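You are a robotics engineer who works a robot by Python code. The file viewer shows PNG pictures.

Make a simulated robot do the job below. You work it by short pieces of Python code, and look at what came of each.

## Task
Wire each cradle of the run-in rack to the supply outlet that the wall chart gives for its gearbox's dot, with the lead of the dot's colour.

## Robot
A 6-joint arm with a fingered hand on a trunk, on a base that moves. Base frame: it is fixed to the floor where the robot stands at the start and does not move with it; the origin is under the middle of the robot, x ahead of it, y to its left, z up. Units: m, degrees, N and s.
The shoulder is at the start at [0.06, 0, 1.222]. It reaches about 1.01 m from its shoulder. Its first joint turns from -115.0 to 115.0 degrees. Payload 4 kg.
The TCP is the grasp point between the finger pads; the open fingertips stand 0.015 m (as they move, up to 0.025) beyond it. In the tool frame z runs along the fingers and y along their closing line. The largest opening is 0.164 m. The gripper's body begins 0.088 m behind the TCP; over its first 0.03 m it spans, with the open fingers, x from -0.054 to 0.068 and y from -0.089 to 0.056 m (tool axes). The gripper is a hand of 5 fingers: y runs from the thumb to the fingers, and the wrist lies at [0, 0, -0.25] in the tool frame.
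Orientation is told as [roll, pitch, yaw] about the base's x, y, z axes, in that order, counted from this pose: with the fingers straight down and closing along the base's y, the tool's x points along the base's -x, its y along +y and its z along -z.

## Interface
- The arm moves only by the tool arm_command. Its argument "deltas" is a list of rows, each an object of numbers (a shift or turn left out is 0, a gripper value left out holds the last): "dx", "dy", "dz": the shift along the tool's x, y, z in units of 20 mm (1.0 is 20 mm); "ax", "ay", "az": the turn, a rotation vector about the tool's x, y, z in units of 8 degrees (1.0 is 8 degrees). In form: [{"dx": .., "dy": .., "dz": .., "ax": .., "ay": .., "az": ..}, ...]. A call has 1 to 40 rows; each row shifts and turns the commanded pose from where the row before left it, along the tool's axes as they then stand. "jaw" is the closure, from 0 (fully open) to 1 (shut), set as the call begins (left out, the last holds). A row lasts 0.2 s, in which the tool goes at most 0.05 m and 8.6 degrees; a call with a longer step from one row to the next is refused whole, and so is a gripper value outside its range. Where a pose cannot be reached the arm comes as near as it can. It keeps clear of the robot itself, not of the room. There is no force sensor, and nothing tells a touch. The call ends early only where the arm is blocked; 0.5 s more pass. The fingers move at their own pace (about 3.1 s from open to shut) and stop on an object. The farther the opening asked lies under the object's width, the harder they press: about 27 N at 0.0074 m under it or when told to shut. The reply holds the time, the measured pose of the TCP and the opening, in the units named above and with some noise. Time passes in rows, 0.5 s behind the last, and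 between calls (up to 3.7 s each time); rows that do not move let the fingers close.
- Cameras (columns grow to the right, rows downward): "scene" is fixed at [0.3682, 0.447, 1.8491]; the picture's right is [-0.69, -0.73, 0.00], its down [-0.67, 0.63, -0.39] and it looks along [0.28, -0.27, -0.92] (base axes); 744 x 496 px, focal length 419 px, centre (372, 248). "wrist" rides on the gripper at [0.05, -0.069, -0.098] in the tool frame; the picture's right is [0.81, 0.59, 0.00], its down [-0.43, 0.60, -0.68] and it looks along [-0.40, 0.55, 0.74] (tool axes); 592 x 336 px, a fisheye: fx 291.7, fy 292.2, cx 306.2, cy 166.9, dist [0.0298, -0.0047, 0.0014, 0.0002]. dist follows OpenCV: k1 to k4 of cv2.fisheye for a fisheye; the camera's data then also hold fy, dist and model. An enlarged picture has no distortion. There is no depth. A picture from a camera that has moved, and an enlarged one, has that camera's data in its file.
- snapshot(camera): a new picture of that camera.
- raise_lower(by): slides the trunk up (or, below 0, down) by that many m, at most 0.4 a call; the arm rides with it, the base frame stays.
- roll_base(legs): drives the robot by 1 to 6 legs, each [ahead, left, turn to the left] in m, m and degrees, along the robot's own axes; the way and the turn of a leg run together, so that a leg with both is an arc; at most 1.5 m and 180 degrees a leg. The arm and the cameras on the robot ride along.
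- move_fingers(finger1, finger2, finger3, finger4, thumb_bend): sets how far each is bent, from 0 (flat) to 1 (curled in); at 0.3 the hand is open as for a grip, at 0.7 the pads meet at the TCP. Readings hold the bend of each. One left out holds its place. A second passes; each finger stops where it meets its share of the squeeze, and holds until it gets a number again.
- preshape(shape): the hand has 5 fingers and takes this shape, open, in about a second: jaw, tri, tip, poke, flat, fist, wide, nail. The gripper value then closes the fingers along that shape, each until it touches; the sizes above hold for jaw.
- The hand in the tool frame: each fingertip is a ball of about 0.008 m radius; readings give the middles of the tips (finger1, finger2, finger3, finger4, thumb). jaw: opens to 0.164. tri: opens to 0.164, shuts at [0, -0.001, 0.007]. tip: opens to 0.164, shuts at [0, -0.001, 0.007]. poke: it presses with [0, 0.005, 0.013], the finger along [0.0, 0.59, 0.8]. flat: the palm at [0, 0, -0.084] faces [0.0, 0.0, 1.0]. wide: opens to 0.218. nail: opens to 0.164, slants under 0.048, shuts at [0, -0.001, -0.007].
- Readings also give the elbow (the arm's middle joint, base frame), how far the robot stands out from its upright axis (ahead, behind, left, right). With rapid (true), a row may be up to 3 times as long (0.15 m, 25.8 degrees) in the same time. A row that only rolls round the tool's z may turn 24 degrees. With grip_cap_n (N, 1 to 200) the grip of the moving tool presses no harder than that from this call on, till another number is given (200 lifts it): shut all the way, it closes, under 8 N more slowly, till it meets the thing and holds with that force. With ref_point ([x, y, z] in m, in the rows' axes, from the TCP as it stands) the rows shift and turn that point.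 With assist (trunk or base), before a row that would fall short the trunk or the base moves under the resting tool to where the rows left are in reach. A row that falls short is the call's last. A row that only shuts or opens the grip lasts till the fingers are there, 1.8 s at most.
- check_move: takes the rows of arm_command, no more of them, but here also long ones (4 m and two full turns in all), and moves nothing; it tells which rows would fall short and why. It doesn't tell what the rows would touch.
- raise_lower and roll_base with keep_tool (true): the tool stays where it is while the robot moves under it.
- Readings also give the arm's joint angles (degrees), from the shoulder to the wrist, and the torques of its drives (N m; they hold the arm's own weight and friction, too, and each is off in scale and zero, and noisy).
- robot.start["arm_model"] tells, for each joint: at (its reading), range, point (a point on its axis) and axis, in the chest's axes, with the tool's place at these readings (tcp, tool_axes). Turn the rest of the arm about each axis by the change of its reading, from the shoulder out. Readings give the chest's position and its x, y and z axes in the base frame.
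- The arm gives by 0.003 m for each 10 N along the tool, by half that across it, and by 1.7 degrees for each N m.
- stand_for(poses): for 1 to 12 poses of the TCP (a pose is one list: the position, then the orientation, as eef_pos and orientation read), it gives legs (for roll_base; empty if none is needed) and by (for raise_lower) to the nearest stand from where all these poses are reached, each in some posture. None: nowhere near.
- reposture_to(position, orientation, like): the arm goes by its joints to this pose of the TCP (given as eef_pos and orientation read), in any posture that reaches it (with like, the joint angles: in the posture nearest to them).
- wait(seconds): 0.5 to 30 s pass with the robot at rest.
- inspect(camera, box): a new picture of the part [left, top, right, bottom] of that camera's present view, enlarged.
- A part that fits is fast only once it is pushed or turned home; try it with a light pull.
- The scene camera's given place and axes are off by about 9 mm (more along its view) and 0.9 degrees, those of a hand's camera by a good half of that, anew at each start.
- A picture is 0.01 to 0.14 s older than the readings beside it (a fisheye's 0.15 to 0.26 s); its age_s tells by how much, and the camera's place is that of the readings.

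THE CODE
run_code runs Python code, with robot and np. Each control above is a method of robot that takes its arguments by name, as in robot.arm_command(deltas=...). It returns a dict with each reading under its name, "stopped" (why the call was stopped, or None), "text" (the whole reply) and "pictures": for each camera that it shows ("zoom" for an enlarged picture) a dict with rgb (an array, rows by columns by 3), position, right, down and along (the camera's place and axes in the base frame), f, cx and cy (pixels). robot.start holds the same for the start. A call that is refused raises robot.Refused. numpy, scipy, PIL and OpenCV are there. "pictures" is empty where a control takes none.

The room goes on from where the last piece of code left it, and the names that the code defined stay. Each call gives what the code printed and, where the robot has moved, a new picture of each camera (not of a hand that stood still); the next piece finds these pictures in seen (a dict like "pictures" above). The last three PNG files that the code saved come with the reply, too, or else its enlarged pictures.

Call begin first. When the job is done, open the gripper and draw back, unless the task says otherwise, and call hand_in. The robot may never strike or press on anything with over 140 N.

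Request:
begin()

```text
The code runs in /workdir/runs/start0.
time_s: 0.0
eef_pos: [0.4852, -0.1472, 1.0533]
orientation: [-0.1, 0.1, 0.0]
opening: 0.164
shape: jaw
bend: [0.3, 0.3, 0.3, 0.3, 0.3]
fingertips: [[0.0852, -0.0279, 0.0069], [0.0533, 0.0729, 0.0078], [-0.0528, 0.0734, 0.0075], [-0.0851, -0.0283, 0.0064], [-0.0002, -0.0898, 0.0072]]
joint angles: [19.2, 14.8, 0.0, 118.5, 0.0, 46.7, -109.2]
joint torques: [0.79, -16.11, -0.64, -6.14, 0.06, 0.02, -0.25]
elbow: [0.1839, -0.0412, 1.5535]
trunk travel left (down, up): [-0.75, 0.24]
robot x, y, heading: [-0.003, -0.004, 0.1]
stands out: [0.582, 0.308, 0.308, 0.308]
chest position: [0.0019, 0.0007, 1.2221]
chest axes: [[1.0, 0.0, -0.0011], [0.0, 1.0, -0.0004], [0.0011, 0.0004, 1.0]]
at 0 s; pictures: scene, wrist
```

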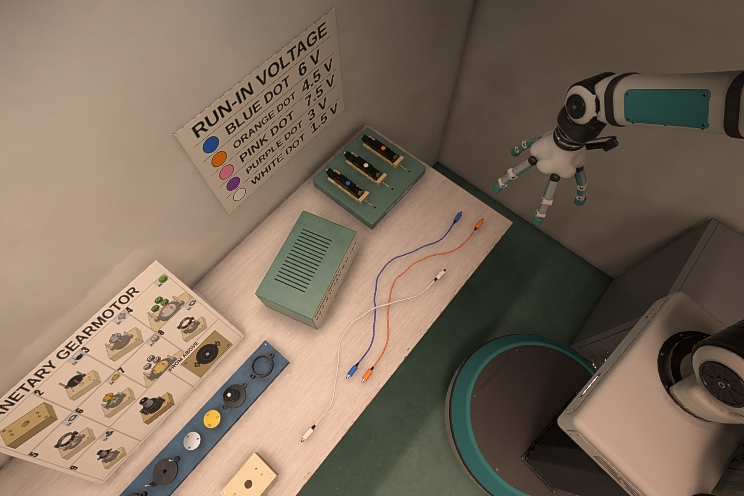

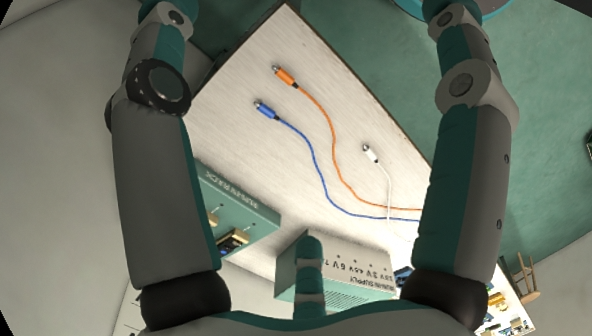

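```python
import json
print({k:(v if k not in('pictures',) else None) for k,v in robot.start.items()})
for k,p in robot.start['pictures'].items():
    print(k,{a:b for a,b in p.items() if a!='rgb'})
r=robot.inspect(camera='scene',box=[300,110,440,240])
r=robot.inspect(camera='scene',box=[160,0,360,220])
r=robot.inspect(camera='scene',box=[240,200,380,340])
```

```text
{'stopped': None, 'text': 'time_s: 0.0\neef_pos: [0.4852, -0.1472, 1.0533]\norientation: [-0.1, 0.1, 0.0]\nopening: 0.164\nshape: jaw\nbend: [0.3, 0.3, 0.3, 0.3, 0.3]\nfingertips: [[0.0852, -0.0279, 0.0069], [0.0533, 0.0729, 0.0078], [-0.0528, 0.0734, 0.0075], [-0.0851, -0.0283, 0.0064], [-0.0002, -0.0898, 0.0072]]\njoint angles: [19.2, 14.8, 0.0, 118.5, 0.0, 46.7, -109.2]\njoint torques: [0.79, -16.11, -0.64, -6.14, 0.06, 0.02, -0.25]\nelbow: [0.1839, -0.0412, 1.5535]\ntrunk travel left (down, up): [-0.75, 0.24]\nrobot x, y, heading: [-0.003, -0.004, 0.1]\nstands out: [0.582, 0.308, 0.308, 0.308]\nchest position: [0.0019, 0.0007, 1.2221]\nchest axes: [[1.0, 0.0, -0.0011], [0.0, 1.0, -0.0004], [0.0011, 0.0004, 1.0]]', 'time_s': 0.0, 'eef_pos': [0.4852, -0.1472, 1.0533], 'orientation': [-0.1, 0.1, 0.0], 'opening': 0.164, 'shape': 'jaw', 'bend': [0.3, 0.3, 0.3, 0.3, 0.3], 'fingertips': [[0.0852, -0.0279, 0.0069], [0.0533, 0.0729, 0.0078], [-0.0528, 0.0734, 0.0075], [-0.0851, -0.0283, 0.0064], [-0.0002, -0.0898, 0.0072]], 'joint angles': [19.2, 14.8, 0.0, 118.5, 0.0, 46.7, -109.2], 'joint torques': [0.79, -16.11, -0.64, -6.14, 0.06, 0.02, -0.25], 'elbow': [0.1839, -0.0412, 1.5535], 'trunk travel left (down, up)': [-0.75, 0.24], 'robot x, y, heading': [-0.003, -0.004, 0.1], 'stands out': [0.582, 0.308, 0.308, 0.308], 'chest position': [0.0019, 0.0007, 1.2221], 'chest axes': [[1.0, 0.0, -0.0011], [0.0, 1.0, -0.0004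], [0.0011, 0.0004, 1.0]], 'pictures': None, 'arm_model': {'at': [19.19, 14.84, 0.0, 118.49, 0.0, 46.67, -109.19], 'range': [[-112.0, 112.0], [-18.0, 155.0], [0.0, 0.0], [2.0, 147.0], [-164.0, 164.0], [-81.0, 81.0], [-172.0, 172.0]], 'point': [[0.0588, -0.0004, -0.0996], [0.0587, -0.0004, 0.0004], [0.0842, -0.0094, 0.1027], [0.1792, -0.0426, 0.3315], [0.2934, -0.0823, 0.2712], [0.4825, -0.148, 0.0828], [0.4825, -0.148, 0.0128]], 'axis': [[0.0011, 0.0004, -1.0], [0.3287, 0.9444, 0.0007], [0.0, 0.0, 0.0], [0.3287, 0.9444, 0.0007], [0.6878, -0.2388, -0.6855], [0.3286, 0.9445, 0.0007], [0.0011, 0.0003, -1.0]], 'slides': [False, False, False, False, False, False, False], 'tcp': [0.4827, -0.1479, -0.1672], 'tool_axes': [[-1.0, -0.0001, -0.0011], [-0.0001, 1.0, 0.0003], [0.0011, 0.0003, -1.0]]}}
scene {'position': array([0.3682, 0.447 , 1.8491]), 'right': array([-0.6873, -0.7264,  0.    ]), 'down': array([-0.6689,  0.6329, -0.39  ]), 'along': array([ 0.2833, -0.268 , -0.9208]), 'f': 419.4, 'cx': 372.0, 'cy': 248.0, 'age_s': 0.115}
wrist {'position': array([ 0.4356, -0.2159,  1.1512]), 'right': array([-8.099e-01,  5.867e-01,  6.000e-04]), 'down': array([0.4325, 0.5963, 0.6763]), 'along': array([ 0.3964,  0.5479, -0.7366]), 'f': 291.7, 'cx': 306.2, 'cy': 166.9, 'fy': 292.2, 'dist': array([ 0.0298, -0.0047,  0.0014,  0.0002]), 'model': 'fisheye', 'age_s': 0.212}
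at 0 s; pictures: 002_zoom.png, 003_zoom.png, 004_zoom.png
```

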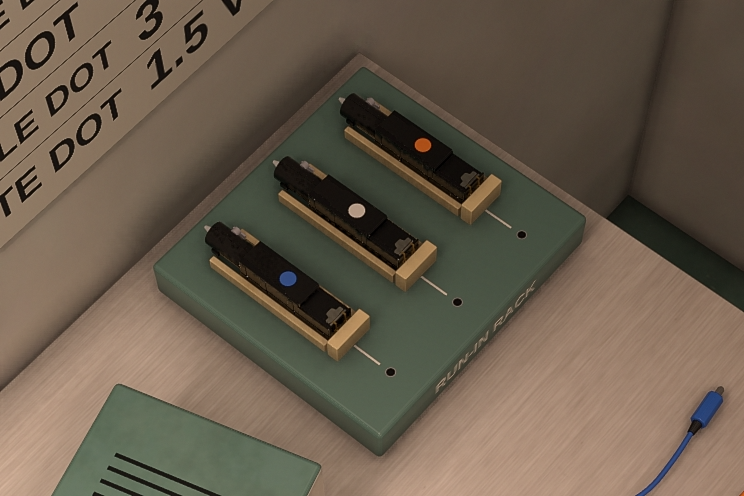

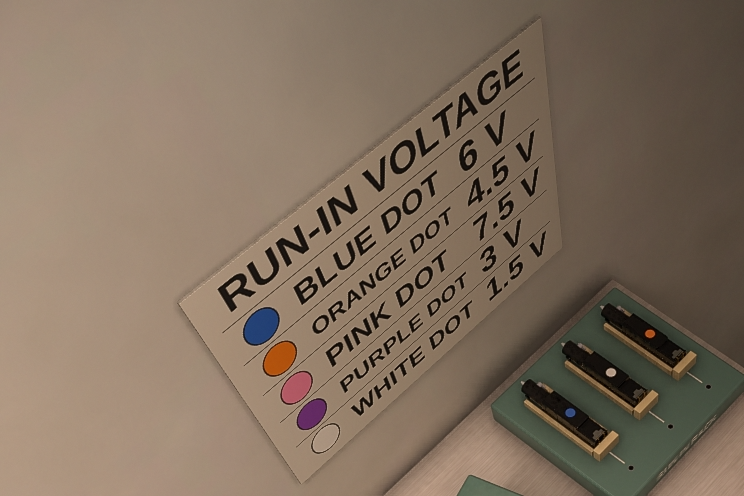

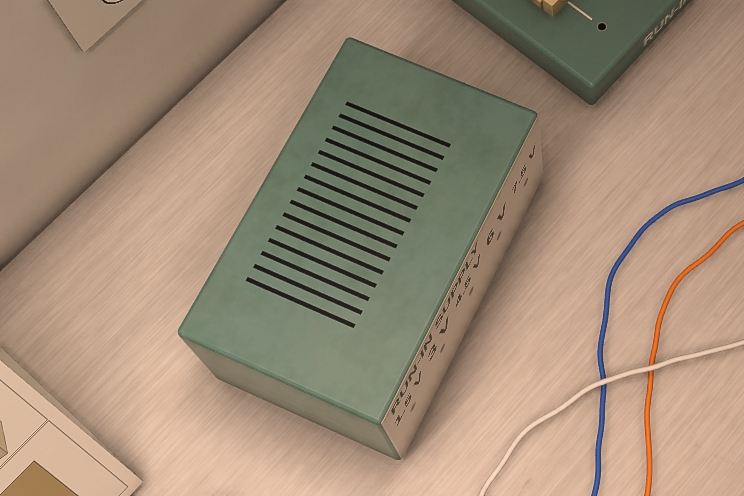

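```python
r=robot.inspect(camera='scene',box=[420,195,510,295])
r=robot.inspect(camera='scene',box=[290,350,400,450])
r=robot.inspect(camera='wrist',box=[260,210,420,310])
```

```text
at 0 s; pictures: 005_zoom.png, 006_zoom.png, 007_zoom.png
```

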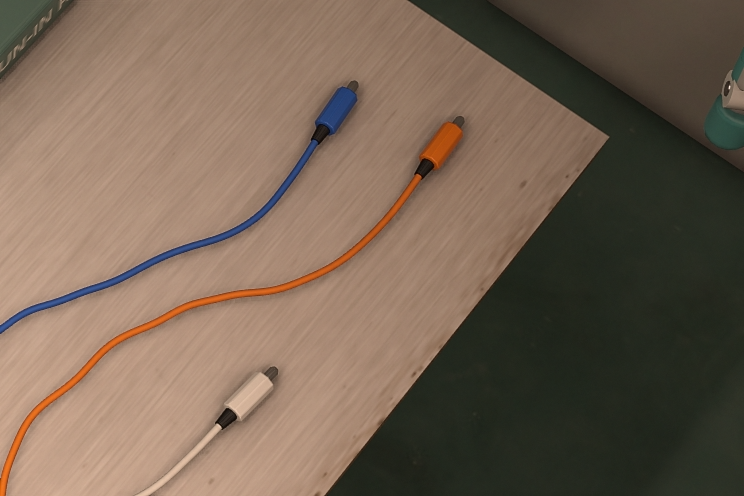

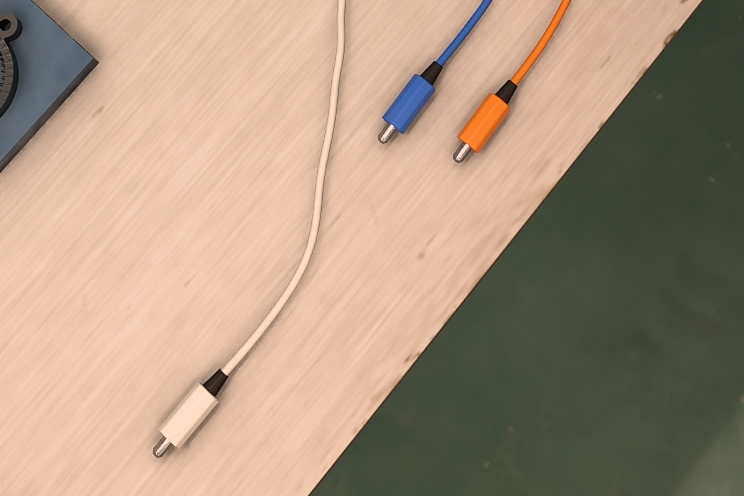

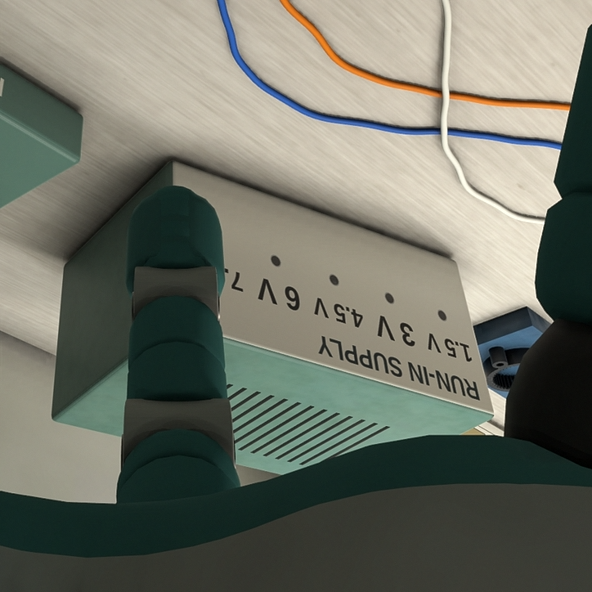

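```python
r=robot.inspect(camera='wrist',box=[235,50,325,135])
print({a:b for a,b in r['pictures']['zoom'].items() if a!='rgb'}, r['pictures']['zoom']['rgb'].shape)
r=robot.inspect(camera='wrist',box=[340,125,410,180])
r=robot.inspect(camera='wrist',box=[190,150,300,270])
```

```text
{'position': array([ 0.4356, -0.2159,  1.1512]), 'right': array([-8.099e-01,  5.867e-01,  6.000e-04]), 'down': array([0.4325, 0.5963, 0.6763]), 'along': array([ 0.3964,  0.5479, -0.7366]), 'f': 1795.5, 'cx': 469.9, 'cy': 779.5, 'age_s': 0.212} (592, 592, 3)
at 0 s; pictures: 008_zoom.png, 009_zoom.png, 010_zoom.png
```

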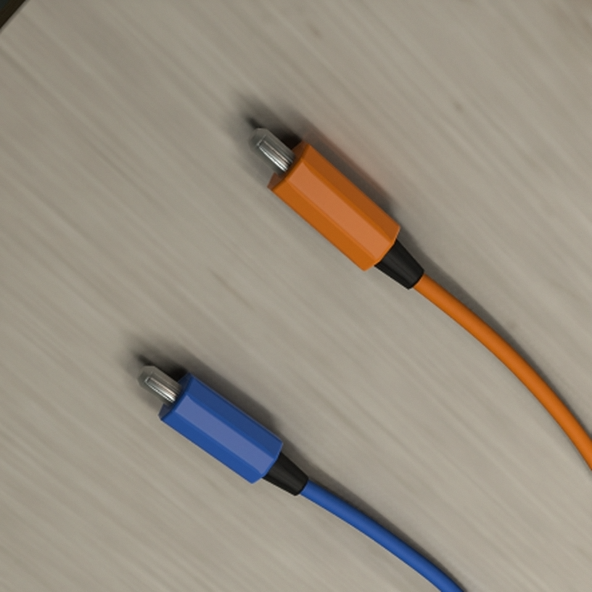

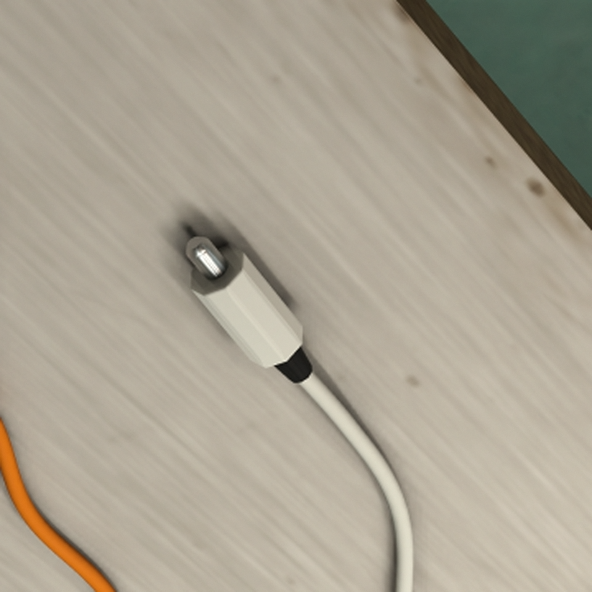

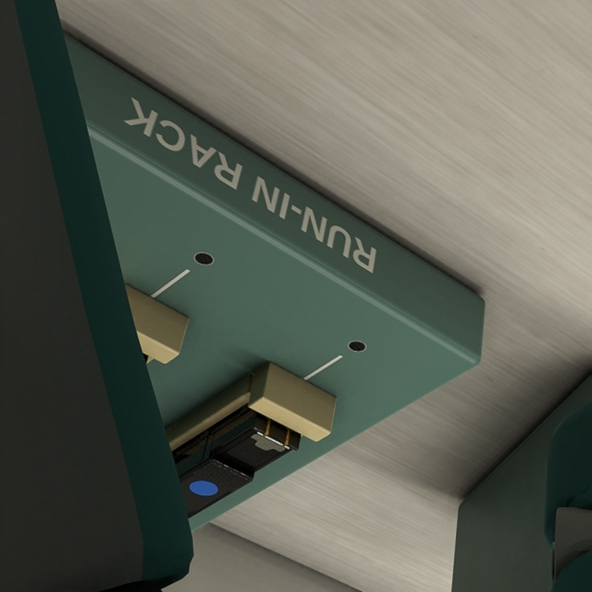

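```python
import cv2, time
from scipy.spatial.transform import Rotation as Ro
from PIL import Image, ImageDraw
np.set_printoptions(precision=4,suppress=True,linewidth=150)
R0=np.diag([-1.,1,-1])
def o2R(o): return Ro.from_euler('xyz',o,degrees=True).as_matrix()@R0
def R2o(R): return Ro.from_matrix(R@R0).as_euler('xyz',degrees=True)
def unit(v): v=np.array(v,float); return v/np.linalg.norm(v)
def camR(p):
    M=np.array([p['right'],p['down'],p['along']]).T
    U,S,Vt=np.linalg.svd(M); return U@Vt
def camray(p,u,v):
    if p.get('model')=='fisheye':
        K=np.array([[p['f'],0,p['cx']],[0,p['fy'],p['cy']],[0,0,1]])
        x,y=cv2.fisheye.undistortPoints(np.array([[[u,v]]],float),K,np.array(p['dist'],float)).ravel()
    else:
        x,y=(u-p['cx'])/p['f'],(v-p['cy'])/p.get('fy',p['f'])
    return unit([x,y,1])
def ray(p,u,v): return np.array(p['position'],float),camR(p)@camray(p,u,v)
def tri(rays):
    A=np.zeros((3,3));b=np.zeros(3)
    for o,d in rays:
        M=np.eye(3)-np.outer(d,d);A+=M;b+=M@o
    x=np.linalg.solve(A,b)
    return x,[np.linalg.norm(np.cross(x-o,d)) for o,d in rays]
def onz(r,z): o,d=r; return o+d*(z-o[2])/d[2]
S=robot.start['pictures']['scene'];W=robot.start['pictures']['wrist']
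for n,a,b in [('corner',(512,223),(285,2)),('orange',(479,224),(285,76)),('blue',(457,216),(265,111)),('white',(441,275),(371,154)),('supply TL',(317,320),(393,299))]:
    print(n,tri([ray(S,*a),ray(W,*b)]))
import os;print(os.listdir('.'))
```

```text
corner (array([ 0.4822, -0.1799,  0.8248]), [np.float64(0.006965888058572621), np.float64(0.006965888058572704)])
orange (array([ 0.5385, -0.11  ,  0.8294]), [np.float64(0.0043674888920920705), np.float64(0.004367488892092257)])
blue (array([ 0.5938, -0.0857,  0.8266]), [np.float64(0.001866709622137479), np.float64(0.001866709622137556)])
white (array([0.5134, 0.0679, 0.8179]), [np.float64(0.00651912769254416), np.float64(0.006519127692544219)])
supply TL (array([0.6241, 0.3838, 0.9175]), [np.float64(0.011853176375979383), np.float64(0.011853176375979359)])
['now.json', '.link', '.new', '.mark', '.shown', 'printed.txt', 'pics']
at 0 s; pictures: none, as the robot has not moved
```

```python
LOG=[]
st={'r':robot.start}
def upd(r):
    st['r']=r; return r
def pose(r=None):
    r=r or st['r']; return np.array(r['eef_pos'],float),o2R(r['orientation'])
def brief(r=None):
    r=r or st['r']
    print('t',r['time_s'],'pos',r['eef_pos'],'ori',r['orientation'],'open',r['opening'],'stop',r['stopped'],'\n  J',r['joint angles'],'tq',r['joint torques'])
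cmd={'p':np.array([0.4852,-0.1472,1.0533]),'R':o2R([0,0,0])}
def rows_to(p0,Ra,p1,Rb,step=0.03,ang=6.0):
    rv=Ro.from_matrix(Ra.T@Rb).as_rotvec()
    n=max(1,int(np.ceil(max(np.linalg.norm(p1-p0)/step,np.degrees(np.linalg.norm(rv))/ang)-1e-9)))
    rows=[];R=Ra.copy();dR=Ro.from_rotvec(rv/n).as_matrix();a=np.degrees(rv/n)/8
    for i in range(n):
        d=R.T@((p1-p0)/n)/0.02
        rows.append(dict(dx=float(d[0]),dy=float(d[1]),dz=float(d[2]),ax=float(a[0]),ay=float(a[1]),az=float(a[2])))
        R=R@dR
    return rows
def chk(p,R,p0=None,Ra=None):
    rows=rows_to(cmd['p'] if p0 is None else p0,cmd['R'] if Ra is None else Ra,np.array(p,float),R,0.1,20)
    return robot.check_move(deltas=rows)['text']
def go(p=None,R=None,step=0.03,ang=6.0,quiet=False,**kw):
    p=cmd['p'].copy() if p is None else np.array(p,float); R=cmd['R'].copy() if R is None else R
    rows=rows_to(cmd['p'],cmd['R'],p,R,step,ang)
    for i in range(0,len(rows),40):
        r=upd(robot.arm_command(deltas=rows[i:i+40],**kw))
        if r['stopped']: break
    pm,Rm=pose(r)
    e=np.linalg.norm(pm-p);ea=np.degrees(np.linalg.norm(Ro.from_matrix(Rm.T@R).as_rotvec()))
    if r['stopped']:
        cmd['p'],cmd['R']=pm,Rm
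        print('STOPPED',r['text'])
    else: cmd['p'],cmd['R']=p,R
    if not quiet: print('go err',np.round((pm-p)*1000,1),'mm',round(ea,2),'deg'); brief(r)
    return r
r=upd(robot.preshape(shape='nail'));print(r['text'])
r=upd(robot.arm_command(deltas=[{}]*12,jaw=0.85));print(r['text'])
r=robot.inspect(camera='scene',box=[480,70,640,240])
```

```text
time_s: 0.9
eef_pos: [0.485, -0.1468, 1.0535]
orientation: [-0.1, 0.1, 0.0]
opening: 0.164
shape: nail
bend: [0.0, 0.3, 0.3, 0.0, 0.2]
fingertips: [[0.111, -0.0364, -0.0101], [0.0533, 0.0729, 0.0078], [-0.0528, 0.0734, 0.0075], [-0.1107, -0.0366, -0.0098], [-0.0002, -0.0898, 0.0072]]
joint angles: [19.1, 14.8, 0.0, 118.5, -0.1, 46.7, -109.1]
joint torques: [0.88, -16.24, -0.92, -6.1, 0.08, -0.03, -0.25]
elbow: [0.1839, -0.0412, 1.5535]
trunk travel left (down, up): [-0.75, 0.24]
robot x, y, heading: [-0.003, -0.004, 0.1]
stands out: [0.609, 0.308, 0.308, 0.308]
chest position: [0.0019, 0.0007, 1.2221]
chest axes: [[1.0, 0.0, -0.0011], [0.0, 1.0, -0.0004], [0.0011, 0.0004, 1.0]]
time_s: 6.6
eef_pos: [0.4842, -0.1473, 1.054]
orientation: [-0.1, 0.1, 0.0]
opening: 0.0245
shape: nail
bend: [0.0, 0.7, 0.7, 0.0, 0.58]
fingertips: [[0.1115, -0.0346, -0.0095], [0.0119, 0.0166, -0.008], [-0.012, 0.0166, -0.008], [-0.1115, -0.0362, -0.011], [-0.0005, -0.0202, -0.0065]]
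joint angles: [19.2, 14.7, 0.0, 118.6, -0.1, 46.7, -109.2]
joint torques: [1.24, -16.52, -1.14, -6.01, 0.07, -0.09, -0.24]
elbow: [0.1781, -0.0398, 1.5556]
joints allow a turn about the tool's z of: [280.0, -60.0]
trunk travel left (down, up): [-0.75, 0.24]
robot x, y, heading: [-0.003, -0.004, 0.1]
stands out: [0.609, 0.308, 0.308, 0.308]
chest position: [0.0019, 0.0007, 1.2221]
chest axes: [[1.0, 0.0, -0.0011], [0.0, 1.0, -0.0004], [0.0011, 0.0004, 1.0]]
at 7 s; pictures: scene, wrist, 013_zoom.png
```

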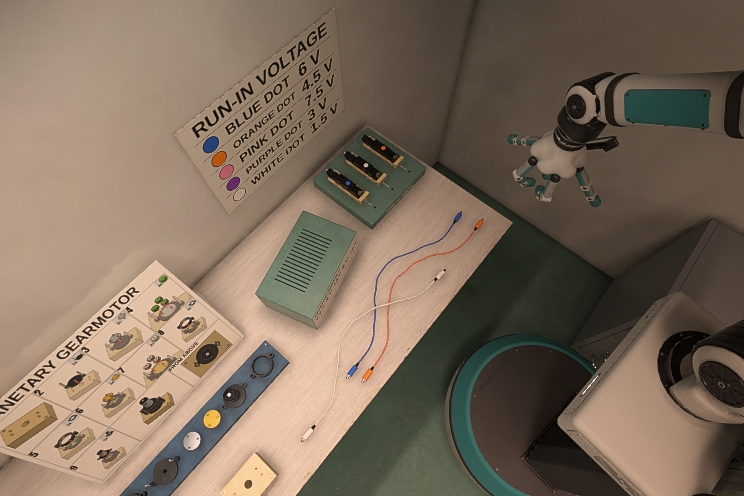

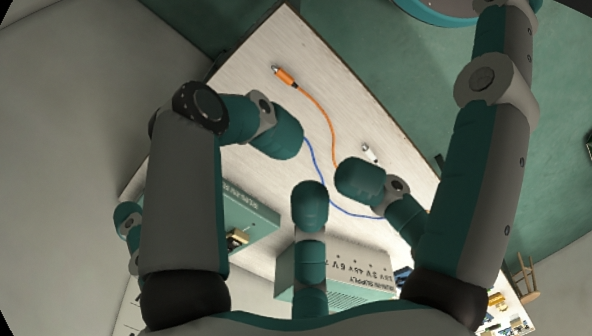

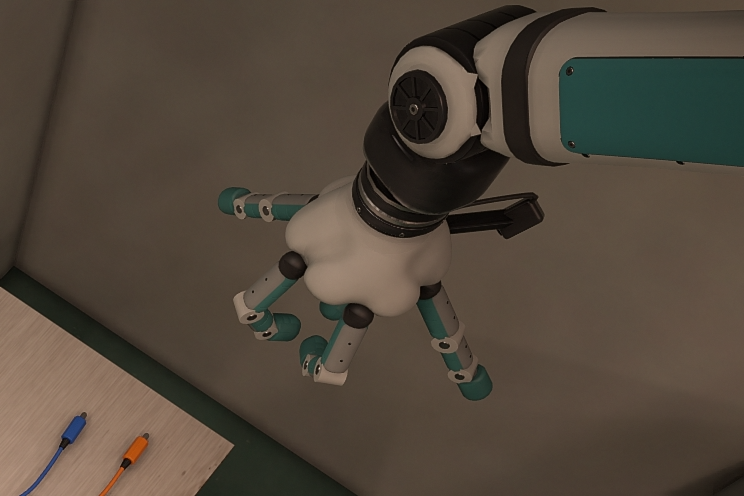

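```python
for sh in ['tip','tri']:
    r=upd(robot.preshape(shape=sh))
    for j in [0.85,0.92,1.0]:
        r=upd(robot.arm_command(deltas=[{}]*8,jaw=j));print(sh,j,r['opening'],r['bend'],r['fingertips'])
r=upd(robot.preshape(shape='nail'))
for j in [0.7,0.75,0.8,0.85,0.92,1.0]:
    r=upd(robot.arm_command(deltas=[{}]*8,jaw=j));print('nail',j,r['opening'],r['bend'],r['fingertips'])
r=upd(robot.preshape(shape='jaw'))
for b in [0,0.3,0.5,0.6,0.65,0.7,0.8,0.9,1.0]:
    r=upd(robot.move_fingers(finger1=b,finger4=b));r=upd(robot.wait(seconds=1));print(b,r['bend'],r['fingertips'])
r=robot.inspect(camera='scene',box=[480,70,640,240])
```

```text
tip 0.85 0.0247 [0.0, 0.64, 0.64, 0.0, 0.64] [[0.1137, -0.0369, -0.0113], [0.0118, 0.0165, 0.0064], [-0.0117, 0.0156, 0.0047], [-0.1131, -0.0369, -0.0105], [0.0003, -0.02, 0.0056]]
tip 0.92 0.013 [0.0, 0.67, 0.67, 0.0, 0.67] [[0.1099, -0.0346, -0.0075], [0.0088, 0.0112, 0.0058], [-0.0091, 0.0112, 0.0059], [-0.1103, -0.0354, -0.0081], [-0.0002, -0.0154, 0.007]]
tip 1.0 0.0002 [0.26, 0.68, 0.68, 0.26, 0.7] [[0.0908, -0.0286, 0.0044], [0.0054, 0.0036, 0.0093], [-0.0058, 0.0032, 0.0088], [-0.0912, -0.0292, 0.004], [-0.0003, -0.0035, 0.005]]
tri 0.85 0.0248 [0.0, 0.64, 0.64, 0.0, 0.64] [[0.1105, -0.0365, -0.0091], [0.0124, 0.016, 0.0071], [-0.0121, 0.0161, 0.007], [-0.1109, -0.0357, -0.0089], [0.0002, -0.0204, 0.0057]]
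tri 0.92 0.0143 [0.08, 0.67, 0.67, 0.08, 0.66] [[0.1093, -0.0355, -0.0067], [0.0084, 0.0111, 0.0062], [-0.0077, 0.0107, 0.0054], [-0.1094, -0.0353, -0.0069], [0.0004, -0.0153, 0.0066]]
tri 1.0 0.0002 [0.19, 0.7, 0.7, 0.21, 0.7] [[0.0963, -0.0307, 0.0021], [0.0061, 0.0052, 0.0076], [-0.0064, 0.0044, 0.0075], [-0.0942, -0.0313, 0.0046], [0.0006, -0.0032, 0.0039]]
nail 0.7 0.0497 [0.0, 0.62, 0.62, 0.0, 0.51] [[0.111, -0.0358, -0.0086], [0.0184, 0.0255, -0.0071], [-0.0192, 0.0263, -0.007], [-0.1111, -0.0354, -0.0103], [0.0005, -0.032, -0.0074]]
nail 0.75 0.0402 [0.0, 0.65, 0.65, 0.0, 0.54] [[0.1127, -0.0368, -0.0107], [0.0158, 0.0231, -0.0084], [-0.0157, 0.0233, -0.0078], [-0.1113, -0.0363, -0.0098], [0.0007, -0.0285, -0.0078]]
nail 0.8 0.0327 [0.0, 0.67, 0.67, 0.0, 0.56] [[0.1127, -0.0368, -0.0107], [0.0141, 0.0199, -0.0073], [-0.0146, 0.0194, -0.0074], [-0.1132, -0.0362, -0.0108], [0.0006, -0.0239, -0.0071]]
nail 0.85 0.0243 [0.0, 0.7, 0.7, 0.0, 0.58] [[0.111, -0.0359, -0.0091], [0.0117, 0.0155, -0.0068], [-0.0117, 0.0153, -0.0072], [-0.1132, -0.0362, -0.0108], [-0.0002, -0.0189, -0.0068]]
nail 0.92 0.0131 [0.03, 0.73, 0.73, 0.0, 0.61] [[0.1104, -0.0356, -0.0077], [0.0095, 0.0106, -0.008], [-0.0082, 0.0111, -0.0083], [-0.112, -0.0369, -0.0107], [0.0, -0.0142, -0.008]]
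nail 1.0 0.0 [0.24, 0.75, 0.75, 0.27, 0.9] [[0.0915, -0.0301, 0.0036], [0.0065, 0.004, -0.0069], [-0.0057, 0.0042, -0.0071], [-0.0893, -0.0293, 0.0046], [-0.0001, -0.0048, -0.0083]]
0 [0.07, 0.3, 0.3, 0.09, 0.31] [[0.1105, -0.0355, -0.0108], [0.0531, 0.0719, 0.0064], [-0.0527, 0.0726, 0.0066], [-0.1097, -0.0351, -0.0083], [-0.0001, -0.0892, 0.007]]
0.3 [0.3, 0.3, 0.3, 0.3, 0.27] [[0.0859, -0.028, 0.0061], [0.0531, 0.0719, 0.0064], [-0.0527, 0.0726, 0.0066], [-0.0859, -0.0281, 0.007], [-0.0001, -0.0892, 0.007]]
0.5 [0.5, 0.3, 0.3, 0.5, 0.32] [[0.0458, -0.0156, 0.0063], [0.0531, 0.0719, 0.0064], [-0.0527, 0.0726, 0.0066], [-0.047, -0.0154, 0.0069], [-0.0001, -0.0892, 0.007]]
0.6 [0.6, 0.3, 0.3, 0.6, 0.33] [[0.0265, -0.0094, 0.0074], [0.0531, 0.0719, 0.0064], [-0.0527, 0.0726, 0.0066], [-0.0276, -0.0092, 0.007], [0.0001, -0.0892, 0.0065]]
0.65 [0.65, 0.3, 0.3, 0.65, 0.33] [[0.0182, -0.006, 0.0069], [0.0531, 0.0719, 0.0064], [-0.0527, 0.0726, 0.0066], [-0.018, -0.0059, 0.0068], [0.0001, -0.0892, 0.0065]]
0.7 [0.7, 0.3, 0.3, 0.7, 0.33] [[0.0079, -0.0018, 0.0067], [0.0531, 0.0719, 0.0064], [-0.0527, 0.0726, 0.0066], [-0.0077, -0.0029, 0.0067], [0.0001, -0.0892, 0.0065]]
0.8 [0.73, 0.3, 0.3, 0.73, 0.33] [[0.0039, 0.0013, 0.0012], [0.0531, 0.0719, 0.0064], [-0.0527, 0.0726, 0.0066], [-0.0046, 0.0009, 0.0018], [0.0001, -0.0892, 0.0065]]
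0.9 [0.73, 0.3, 0.3, 0.73, 0.33] [[0.0039, 0.0013, 0.0012], [0.0531, 0.0719, 0.0064], [-0.0527, 0.0726, 0.0066], [-0.0054, 0.0015, 0.001], [0.0001, -0.0892, 0.0065]]
1.0 [0.73, 0.3, 0.3, 0.73, 0.33] [[0.0039, 0.0013, 0.0012], [0.0531, 0.0719, 0.0064], [-0.0527, 0.0726, 0.0066], [-0.0054, 0.0015, 0.001], [0.0001, -0.0892, 0.0065]]
at 62 s; pictures: scene, wrist, 049_zoom.png
```

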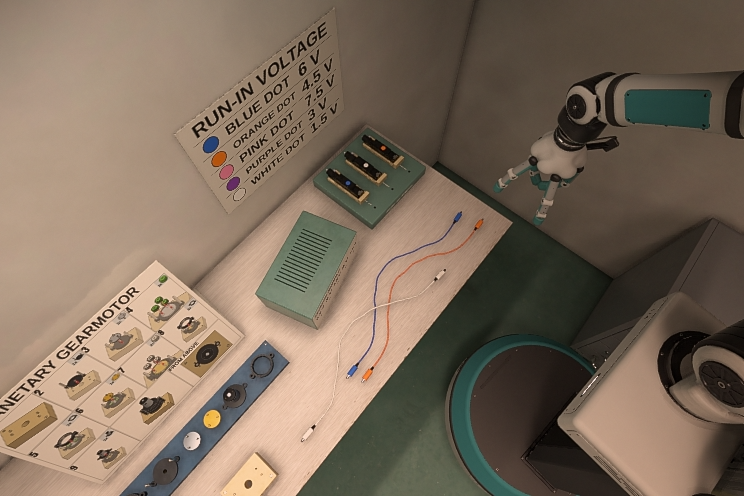

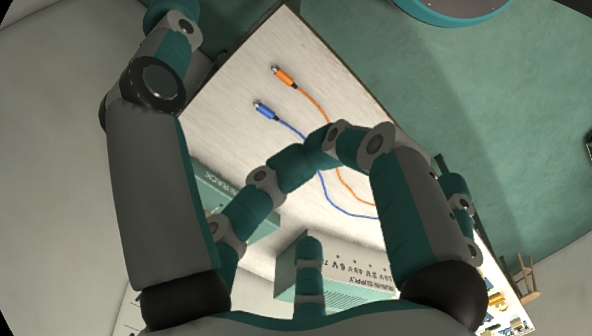

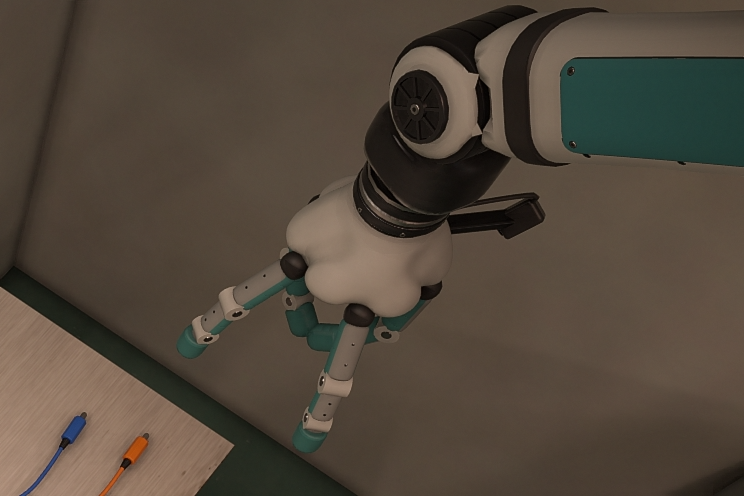

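```python
r=upd(robot.move_fingers(finger1=0.3,finger4=0.3));r=upd(robot.wait(seconds=1))
for b in [0.7,0.75,0.8,0.85,0.9,1.0]:
    r=upd(robot.move_fingers(finger4=b));r=upd(robot.wait(seconds=1));print(b,r['bend'],r['fingertips'][3])
r=robot.inspect(camera='scene',box=[480,70,640,240])
for b in [0.8,0.9,1.0]:
    r=upd(robot.move_fingers(finger1=b));r=upd(robot.wait(seconds=1));print(b,r['bend'],r['fingertips'])
r=robot.inspect(camera='scene',box=[480,70,640,240])
r=upd(robot.move_fingers(finger2=0.66,finger3=0.66,thumb_bend=0.66));r=upd(robot.wait(seconds=2));print(r['text'])
r=robot.inspect(camera='scene',box=[480,70,640,240])
```

```text
0.7 [0.3, 0.3, 0.3, 0.63, 0.32] [-0.0182, -0.0057, 0.0098]
0.75 [0.3, 0.3, 0.3, 0.75, 0.33] [0.0005, -0.0002, -0.0011]
0.8 [0.3, 0.3, 0.3, 0.8, 0.33] [0.0077, 0.0016, -0.0095]
0.85 [0.3, 0.3, 0.3, 0.85, 0.33] [0.0135, 0.0049, -0.0173]
0.9 [0.3, 0.3, 0.3, 0.9, 0.33] [0.0168, 0.0046, -0.0273]
1.0 [0.3, 0.3, 0.3, 1.0, 0.33] [0.0201, 0.0072, -0.0464]
0.8 [0.75, 0.3, 0.3, 1.0, 0.33] [[0.0033, -0.0012, -0.0015], [0.0531, 0.0719, 0.0064], [-0.0527, 0.0726, 0.0066], [0.0201, 0.0072, -0.0464], [0.0008, -0.0884, 0.0064]]
0.9 [0.87, 0.3, 0.3, 1.0, 0.33] [[-0.0142, 0.0051, -0.022], [0.0531, 0.0719, 0.0064], [-0.0527, 0.0726, 0.0066], [0.0197, 0.0078, -0.0488], [0.0008, -0.0884, 0.0064]]
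1.0 [0.89, 0.3, 0.3, 1.0, 0.33] [[-0.0148, 0.005, -0.0257], [0.0531, 0.0719, 0.0064], [-0.0527, 0.0726, 0.0066], [0.0198, 0.0077, -0.0496], [0.0008, -0.0884, 0.0064]]
time_s: 85.6
eef_pos: [0.4842, -0.1473, 1.054]
orientation: [-0.1, 0.1, 0.0]
opening: 0.0229
shape: fingers
bend: [0.89, 0.66, 0.66, 1.0, 0.68]
fingertips: [[-0.0148, 0.005, -0.0257], [0.0099, 0.0133, 0.0069], [-0.0092, 0.0125, 0.0068], [0.0198, 0.0077, -0.0496], [-0.0004, -0.0131, 0.004]]
joint angles: [19.2, 14.7, 0.0, 118.6, -0.1, 46.7, -109.2]
joint torques: [0.9, -16.38, -1.02, -6.29, 0.06, 0.02, -0.21]
elbow: [0.1781, -0.0398, 1.5556]
trunk travel left (down, up): [-0.75, 0.24]
robot x, y, heading: [-0.003, -0.004, 0.1]
stands out: [0.543, 0.308, 0.308, 0.308]
chest position: [0.0019, 0.0007, 1.2221]
chest axes: [[1.0, 0.0, -0.0011], [0.0, 1.0, -0.0004], [0.0011, 0.0004, 1.0]]
at 86 s; pictures: scene, wrist, 065_zoom.png, 072_zoom.png, 075_zoom.png
```

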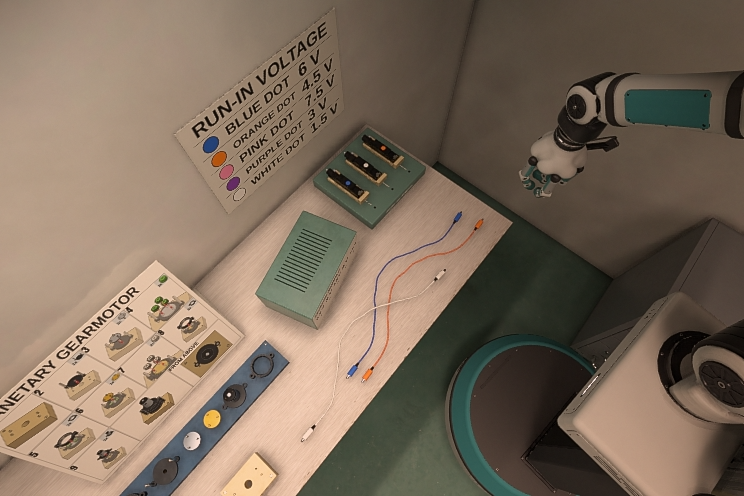

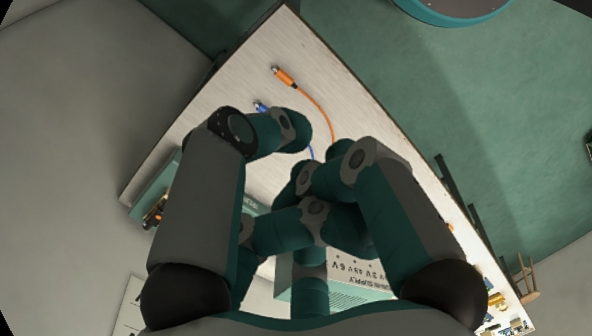

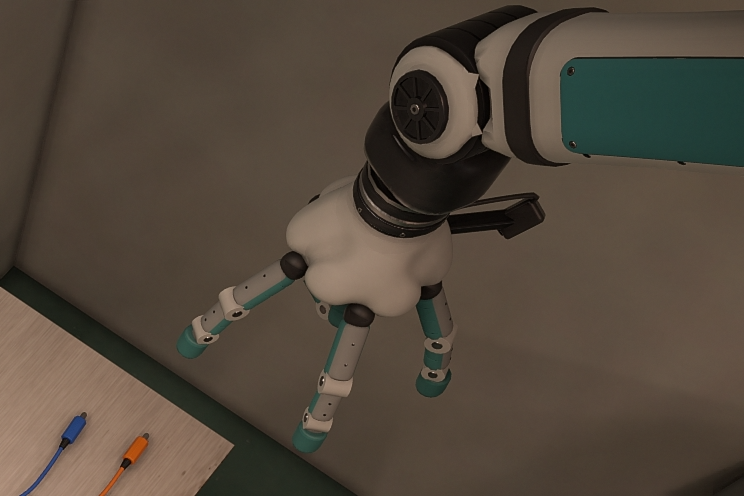

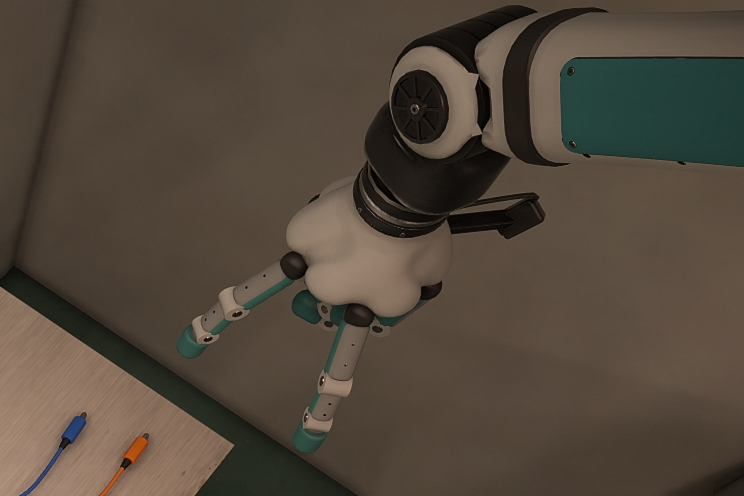

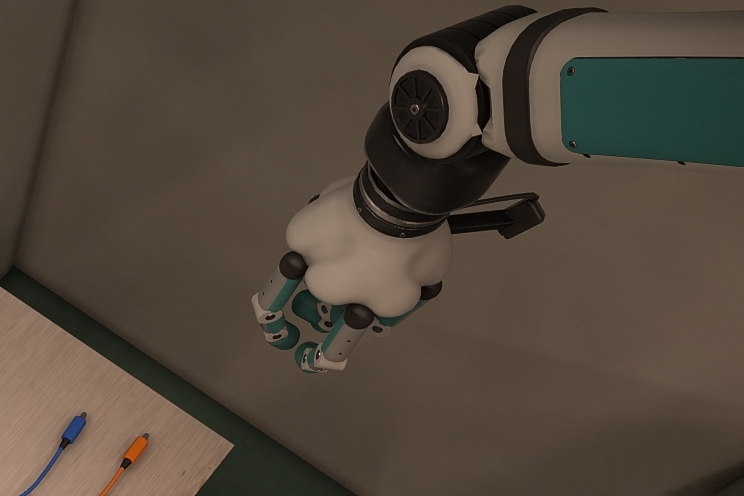

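```python
r=upd(robot.move_fingers(finger2=0.3,finger3=0.3,thumb_bend=0.3));r=upd(robot.wait(seconds=1))
r=upd(robot.move_fingers(finger1=0.3));r=upd(robot.wait(seconds=1))
r=upd(robot.move_fingers(finger4=0.3));r=upd(robot.wait(seconds=1))
r=upd(robot.preshape(shape='wide'));print(r['fingertips'],r['bend'])
for n,a,z in [('tcorner',(512,223),.82),('tedge',(297,495),.82),('back',(365,123),.82),('back2',(190,290),.82),('rackFL',(372,229),.82),('rackFR',(425,174),.82),('sockB',(375,207),.855),('sockW',(392,189),.855),('sockO',(409,171),.855),
  ('supFL',(318,329),.82),('supFLt',(313,319),.91),('supFRt',(357,232),.91),('supBLt',(256,294),.91),('supBRt',(304,211),.91),
  ('blue1',(457,216),.826),('or1',(479,224),.826),('wh1',(441,275),.826),('blue2',(352,372),.826),('or2',(368,375),.826),('wh2',(307,434),.826),('tray',(289,361),.83),('block',(277,473),.84)]:
    print(n,onz(ray(S,*a),z))
print({k:v for k,v in st['r'].items() if k not in ('text','pictures')}.keys())
```

```text
[[0.1111, -0.0357, -0.0097], [0.0694, 0.0951, -0.0116], [-0.0691, 0.0948, -0.011], [-0.1107, -0.036, -0.0117], [0.0004, -0.1161, -0.0121]] [0.06, 0.0, 0.0, 0.02, 0.0]
tcorner [ 0.4757 -0.1815  0.82  ]
tedge [0.3792 0.6568 0.82  ]
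back [ 1.0002 -0.1216  0.82  ]
back2 [0.9199 0.5656 0.82  ]
rackFL [0.7255 0.1089 0.82  ]
rackFR [ 0.748  -0.1225  0.82  ]
sockB [0.7553 0.0696 0.855 ]
sockW [ 0.7638 -0.0026  0.855 ]
sockO [ 0.7726 -0.0778  0.855 ]
supFL [0.6188 0.393  0.82  ]
supFLt [0.622  0.3911 0.91  ]
supFRt [0.7138 0.1711 0.91  ]
supBLt [0.7581 0.4492 0.91  ]
supBRt [0.8489 0.2287 0.91  ]
blue1 [ 0.5921 -0.0852  0.826 ]
or1 [ 0.5347 -0.1104  0.826 ]
wh1 [0.5057 0.0719 0.826 ]
blue2 [0.485  0.4013 0.826 ]
or2 [0.4542 0.3786 0.826 ]
wh2 [0.4554 0.5641 0.826 ]
tray [0.6057 0.4929 0.83  ]
block [0.4398 0.6578 0.84  ]
dict_keys(['stopped', 'time_s', 'eef_pos', 'orientation', 'opening', 'shape', 'bend', 'fingertips', 'joint angles', 'joint torques', 'elbow', 'trunk travel left (down, up)', 'robot x, y, heading', 'stands out', 'chest position', 'chest axes'])
at 93 s; pictures: scene, wrist
```

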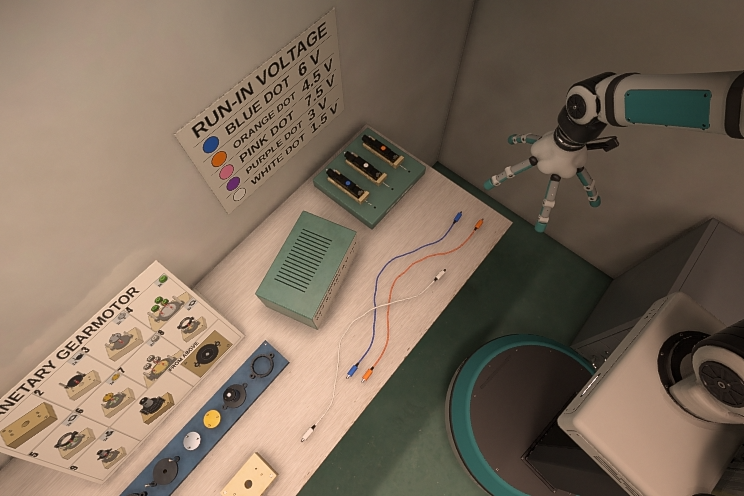

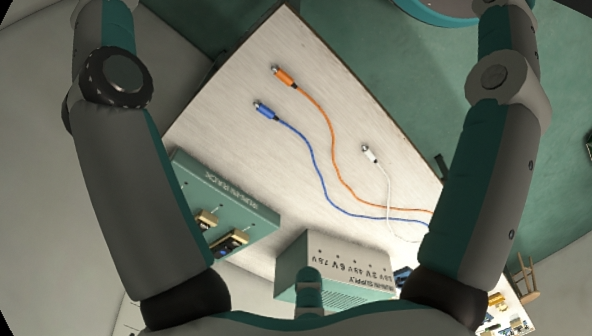

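```python
def proj(p,X):
    c=camR(p).T@(np.array(X,float)-np.array(p['position']))
    if p.get('model')=='fisheye':
        rr=np.hypot(c[0],c[1]);th=np.arctan2(rr,c[2]);k=p['dist']
        td=th*(1+k[0]*th**2+k[1]*th**4+k[2]*th**6+k[3]*th**8)
        return np.array([p['cx']+p['f']*td*c[0]/rr,p['cy']+p['fy']*td*c[1]/rr])
    return np.array([p['cx']+p['f']*c[0]/c[2],p['cy']+p.get('fy',p['f'])*c[1]/c[2]])
for i in range(4):
    r=robot.snapshot(camera='wrist');p=r['pictures']['wrist'];print(r.get('eef_pos'),r.get('orientation'),p['position'],p['along'])
print(r['text'])
print(chk([0.68,-0.03,1.0],o2R([0,0,-54])))
r=go([0.68,-0.03,1.0],o2R([0,0,-54]))
for i in range(4):
    r=robot.wait(seconds=0.5);print(r['eef_pos'],r['orientation'])
    r=robot.snapshot(camera='wrist');p=r['pictures']['wrist'];print(r.get('eef_pos'),r.get('orientation'),p['position'],p['along'])
```

```text
None None [ 0.4339 -0.2163  1.1513] [ 0.3961  0.5476 -0.737 ]
None None [ 0.4339 -0.2163  1.1513] [ 0.3961  0.5476 -0.737 ]
None None [ 0.4339 -0.2163  1.1513] [ 0.3961  0.5476 -0.737 ]
None None [ 0.4339 -0.2163  1.1513] [ 0.3961  0.5476 -0.737 ]
taken
every row is in reach
fingertips at the last pose, as now bent (base frame): [[0.584, 0.038, 1.011], [0.715, 0.081, 1.012], [0.796, -0.03, 1.012], [0.715, -0.141, 1.012], [0.585, -0.098, 1.013]]
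go err [-1.4  3.2  1.7] mm 0.3 deg
t 95.5 pos [0.6786, -0.0268, 1.0017] ori [-0.2, 0.2, -53.9] open 0.2174 stop None 
  J [2.6, 42.3, 0.0, 83.2, 0.2, 54.7, -38.9] tq [0.43, -24.84, -0.88, -6.85, 0.13, -0.07, -0.23]
[0.6784, -0.0269, 1.0015] [0.0, 0.2, -53.7]
None None [ 0.5935 -0.0288  1.1   ] [ 0.6758  0.0049 -0.7371]
[0.6783, -0.027, 1.0016] [0.0, 0.2, -53.7]
None None [ 0.5935 -0.0289  1.1001] [ 0.6759  0.0052 -0.7369]
[0.6783, -0.027, 1.0016] [0.0, 0.2, -53.7]
None None [ 0.5935 -0.0289  1.1001] [ 0.6759  0.0052 -0.7369]
[0.6783, -0.027, 1.0015] [0.0, 0.2, -53.7]
None None [ 0.5935 -0.0289  1.1001] [ 0.6759  0.0052 -0.737 ]
at 98 s; pictures: scene, wrist
```

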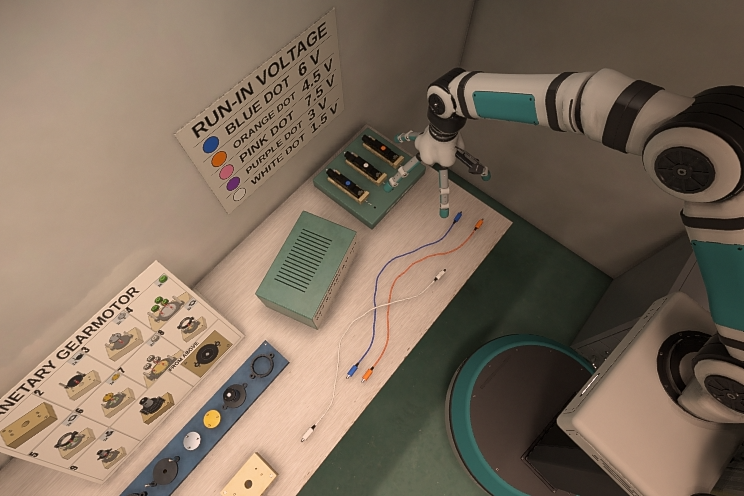

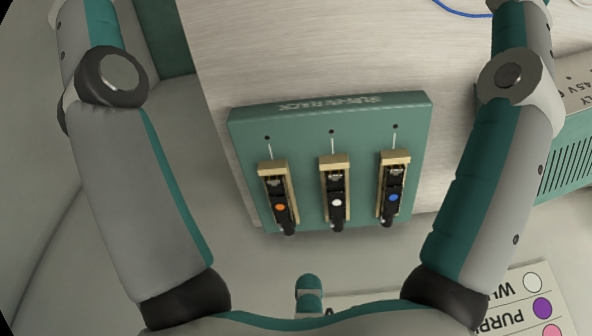

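```python
def zoomat(X,half=25,cam='wrist',p=None):
    p=p or robot.snapshot(camera=cam)['pictures'][cam]
    u,v=proj(p,X);H,Wd=p['rgb'].shape[:2]
    if not(5<u<Wd-5 and 5<v<H-5): return None
    l=int(np.clip(round(u-half),0,Wd-2*half));t=int(np.clip(round(v-half),0,H-2*half))
    return robot.inspect(camera=cam,box=[l,t,l+2*half,t+2*half])['pictures']['zoom']
def sheet(ims,name,cols=3,size=None):
    ims=[np.array(Image.fromarray(np.ascontiguousarray(i)).resize(size,Image.LANCZOS)) if size else i for i in ims]
    h=max(i.shape[0] for i in ims);w=max(i.shape[1] for i in ims);n=len(ims);rws=(n+cols-1)//cols
    out=np.zeros((rws*h,min(cols,n)*w,3),np.uint8)
    for k,i in enumerate(ims): out[(k//cols)*h:(k//cols)*h+i.shape[0],(k%cols)*w:(k%cols)*w+i.shape[1]]=i
    Image.fromarray(out).save(name)
def findhole(z,X,rad=0.003,search=0.014):
    g=cv2.cvtColor(z['rgb'],cv2.COLOR_RGB2GRAY).astype(np.float32);g=cv2.GaussianBlur(g,(0,0),1.2)
    uv=proj(z,X);sc=z['f']/np.linalg.norm(X-z['position']);best=None
    yy,xx=np.mgrid[:g.shape[0],:g.shape[1]];m=np.hypot(xx-uv[0],yy-uv[1])<search*sc
    if m.sum()<50: return None
    med=np.median(g[m]);mn=g[m].min()
    for fr in [0.5,0.35,0.65]:
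        th=mn+(med-mn)*fr
        cs,_=cv2.findContours((g<th).astype(np.uint8),cv2.RETR_EXTERNAL,cv2.CHAIN_APPROX_NONE)
        for c in cs:
            if len(c)<15: continue
            e=cv2.fitEllipse(c);a,b=max(e[1])/2,min(e[1])/2
            d=np.hypot(e[0][0]-uv[0],e[0][1]-uv[1])
            if d>search*sc or not(0.6<a/sc/rad<1.6) or b/a<0.25: continue
            fill=cv2.contourArea(c)/(np.pi*a*b)
            if not 0.95<fill<1.05: continue
            if best is None or d<best[0]: best=(d,e,a/sc)
        if best: break
    return best
LM={'rB':np.array([0.7553,0.0696,0.855]),'rW':np.array([0.7638,-0.0026,0.855]),'rO':np.array([0.7726,-0.0778,0.855])}
OBS=[];VIEWS=[]
def survey(names,search=0.02,half=28):
    r=upd(robot.wait(seconds=0.5));p=robot.snapshot(camera='wrist')['pictures']['wrist'];ims=[]
    VIEWS.append(dict(p=p,r=r,z=robot.inspect(camera='wrist',box=[180,20,460,300])['pictures']['zoom']));vi=len(VIEWS)-1
    for n in names:
        z=zoomat(LM[n],half,p=p)
        if z is None: continue
        b=findhole(z,LM[n],search=search);im=z['rgb'].copy()
        if b:
            cv2.ellipse(im,b[1],(255,0,0),1);OBS.append(dict(n=n,v=vi,d=camray(z,*b[1][0]),P=np.array(z['position']),C=camR(z),rad=b[2]))
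        cv2.putText(im,f'{vi} {n} {b and round(b[2]*2000,1)}',(5,40),0,1.3,(255,255,0),3);ims.append(im)
    return ims
ims=survey(['rB','rW','rO'])
for p_,o_ in [([0.72,0.03,0.97],[0,0,-90]),([0.70,-0.05,0.97],[0,0,-15]),([0.76,-0.02,0.99],[0,15,-54])]:
    go(p_,o2R(o_));ims+=survey(['rB','rW','rO'])
sheet(ims,'a.png',6,(250,250))
```

```text
go err [ 0.5 -0.1  2.7] mm 0.28 deg
t 100.2 pos [0.7205, 0.0299, 0.9727] ori [-0.2, 0.2, -90.0] open 0.2174 stop None 
  J [-2.5, 51.0, 0.0, 72.4, 0.3, 56.6, 2.3] tq [0.62, -26.44, -0.68, -6.94, 0.14, 0.11, -0.27]
go err [ 0.6 -0.4  1.6] mm 0.36 deg
t 103.8 pos [0.7006, -0.0504, 0.9716] ori [-0.3, -0.2, -15.0] open 0.2174 stop None 
  J [4.6, 48.2, 0.0, 77.7, -0.2, 53.9, -79.5] tq [0.0, -25.73, -0.51, -6.95, 0.14, 0.04, -0.26]
go err [-2.8 -0.3 -0.7] mm 0.56 deg
t 106.1 pos [0.7572, -0.0203, 0.9893] ori [0.4, 14.6, -53.9] open 0.2174 stop None 
  J [5.7, 66.2, 0.0, 42.9, 11.3, 80.6, -44.6] tq [0.34, -29.39, -0.89, -8.28, 0.42, 0.32, -0.2]
at 107 s; pictures: scene, wrist, a.png
```

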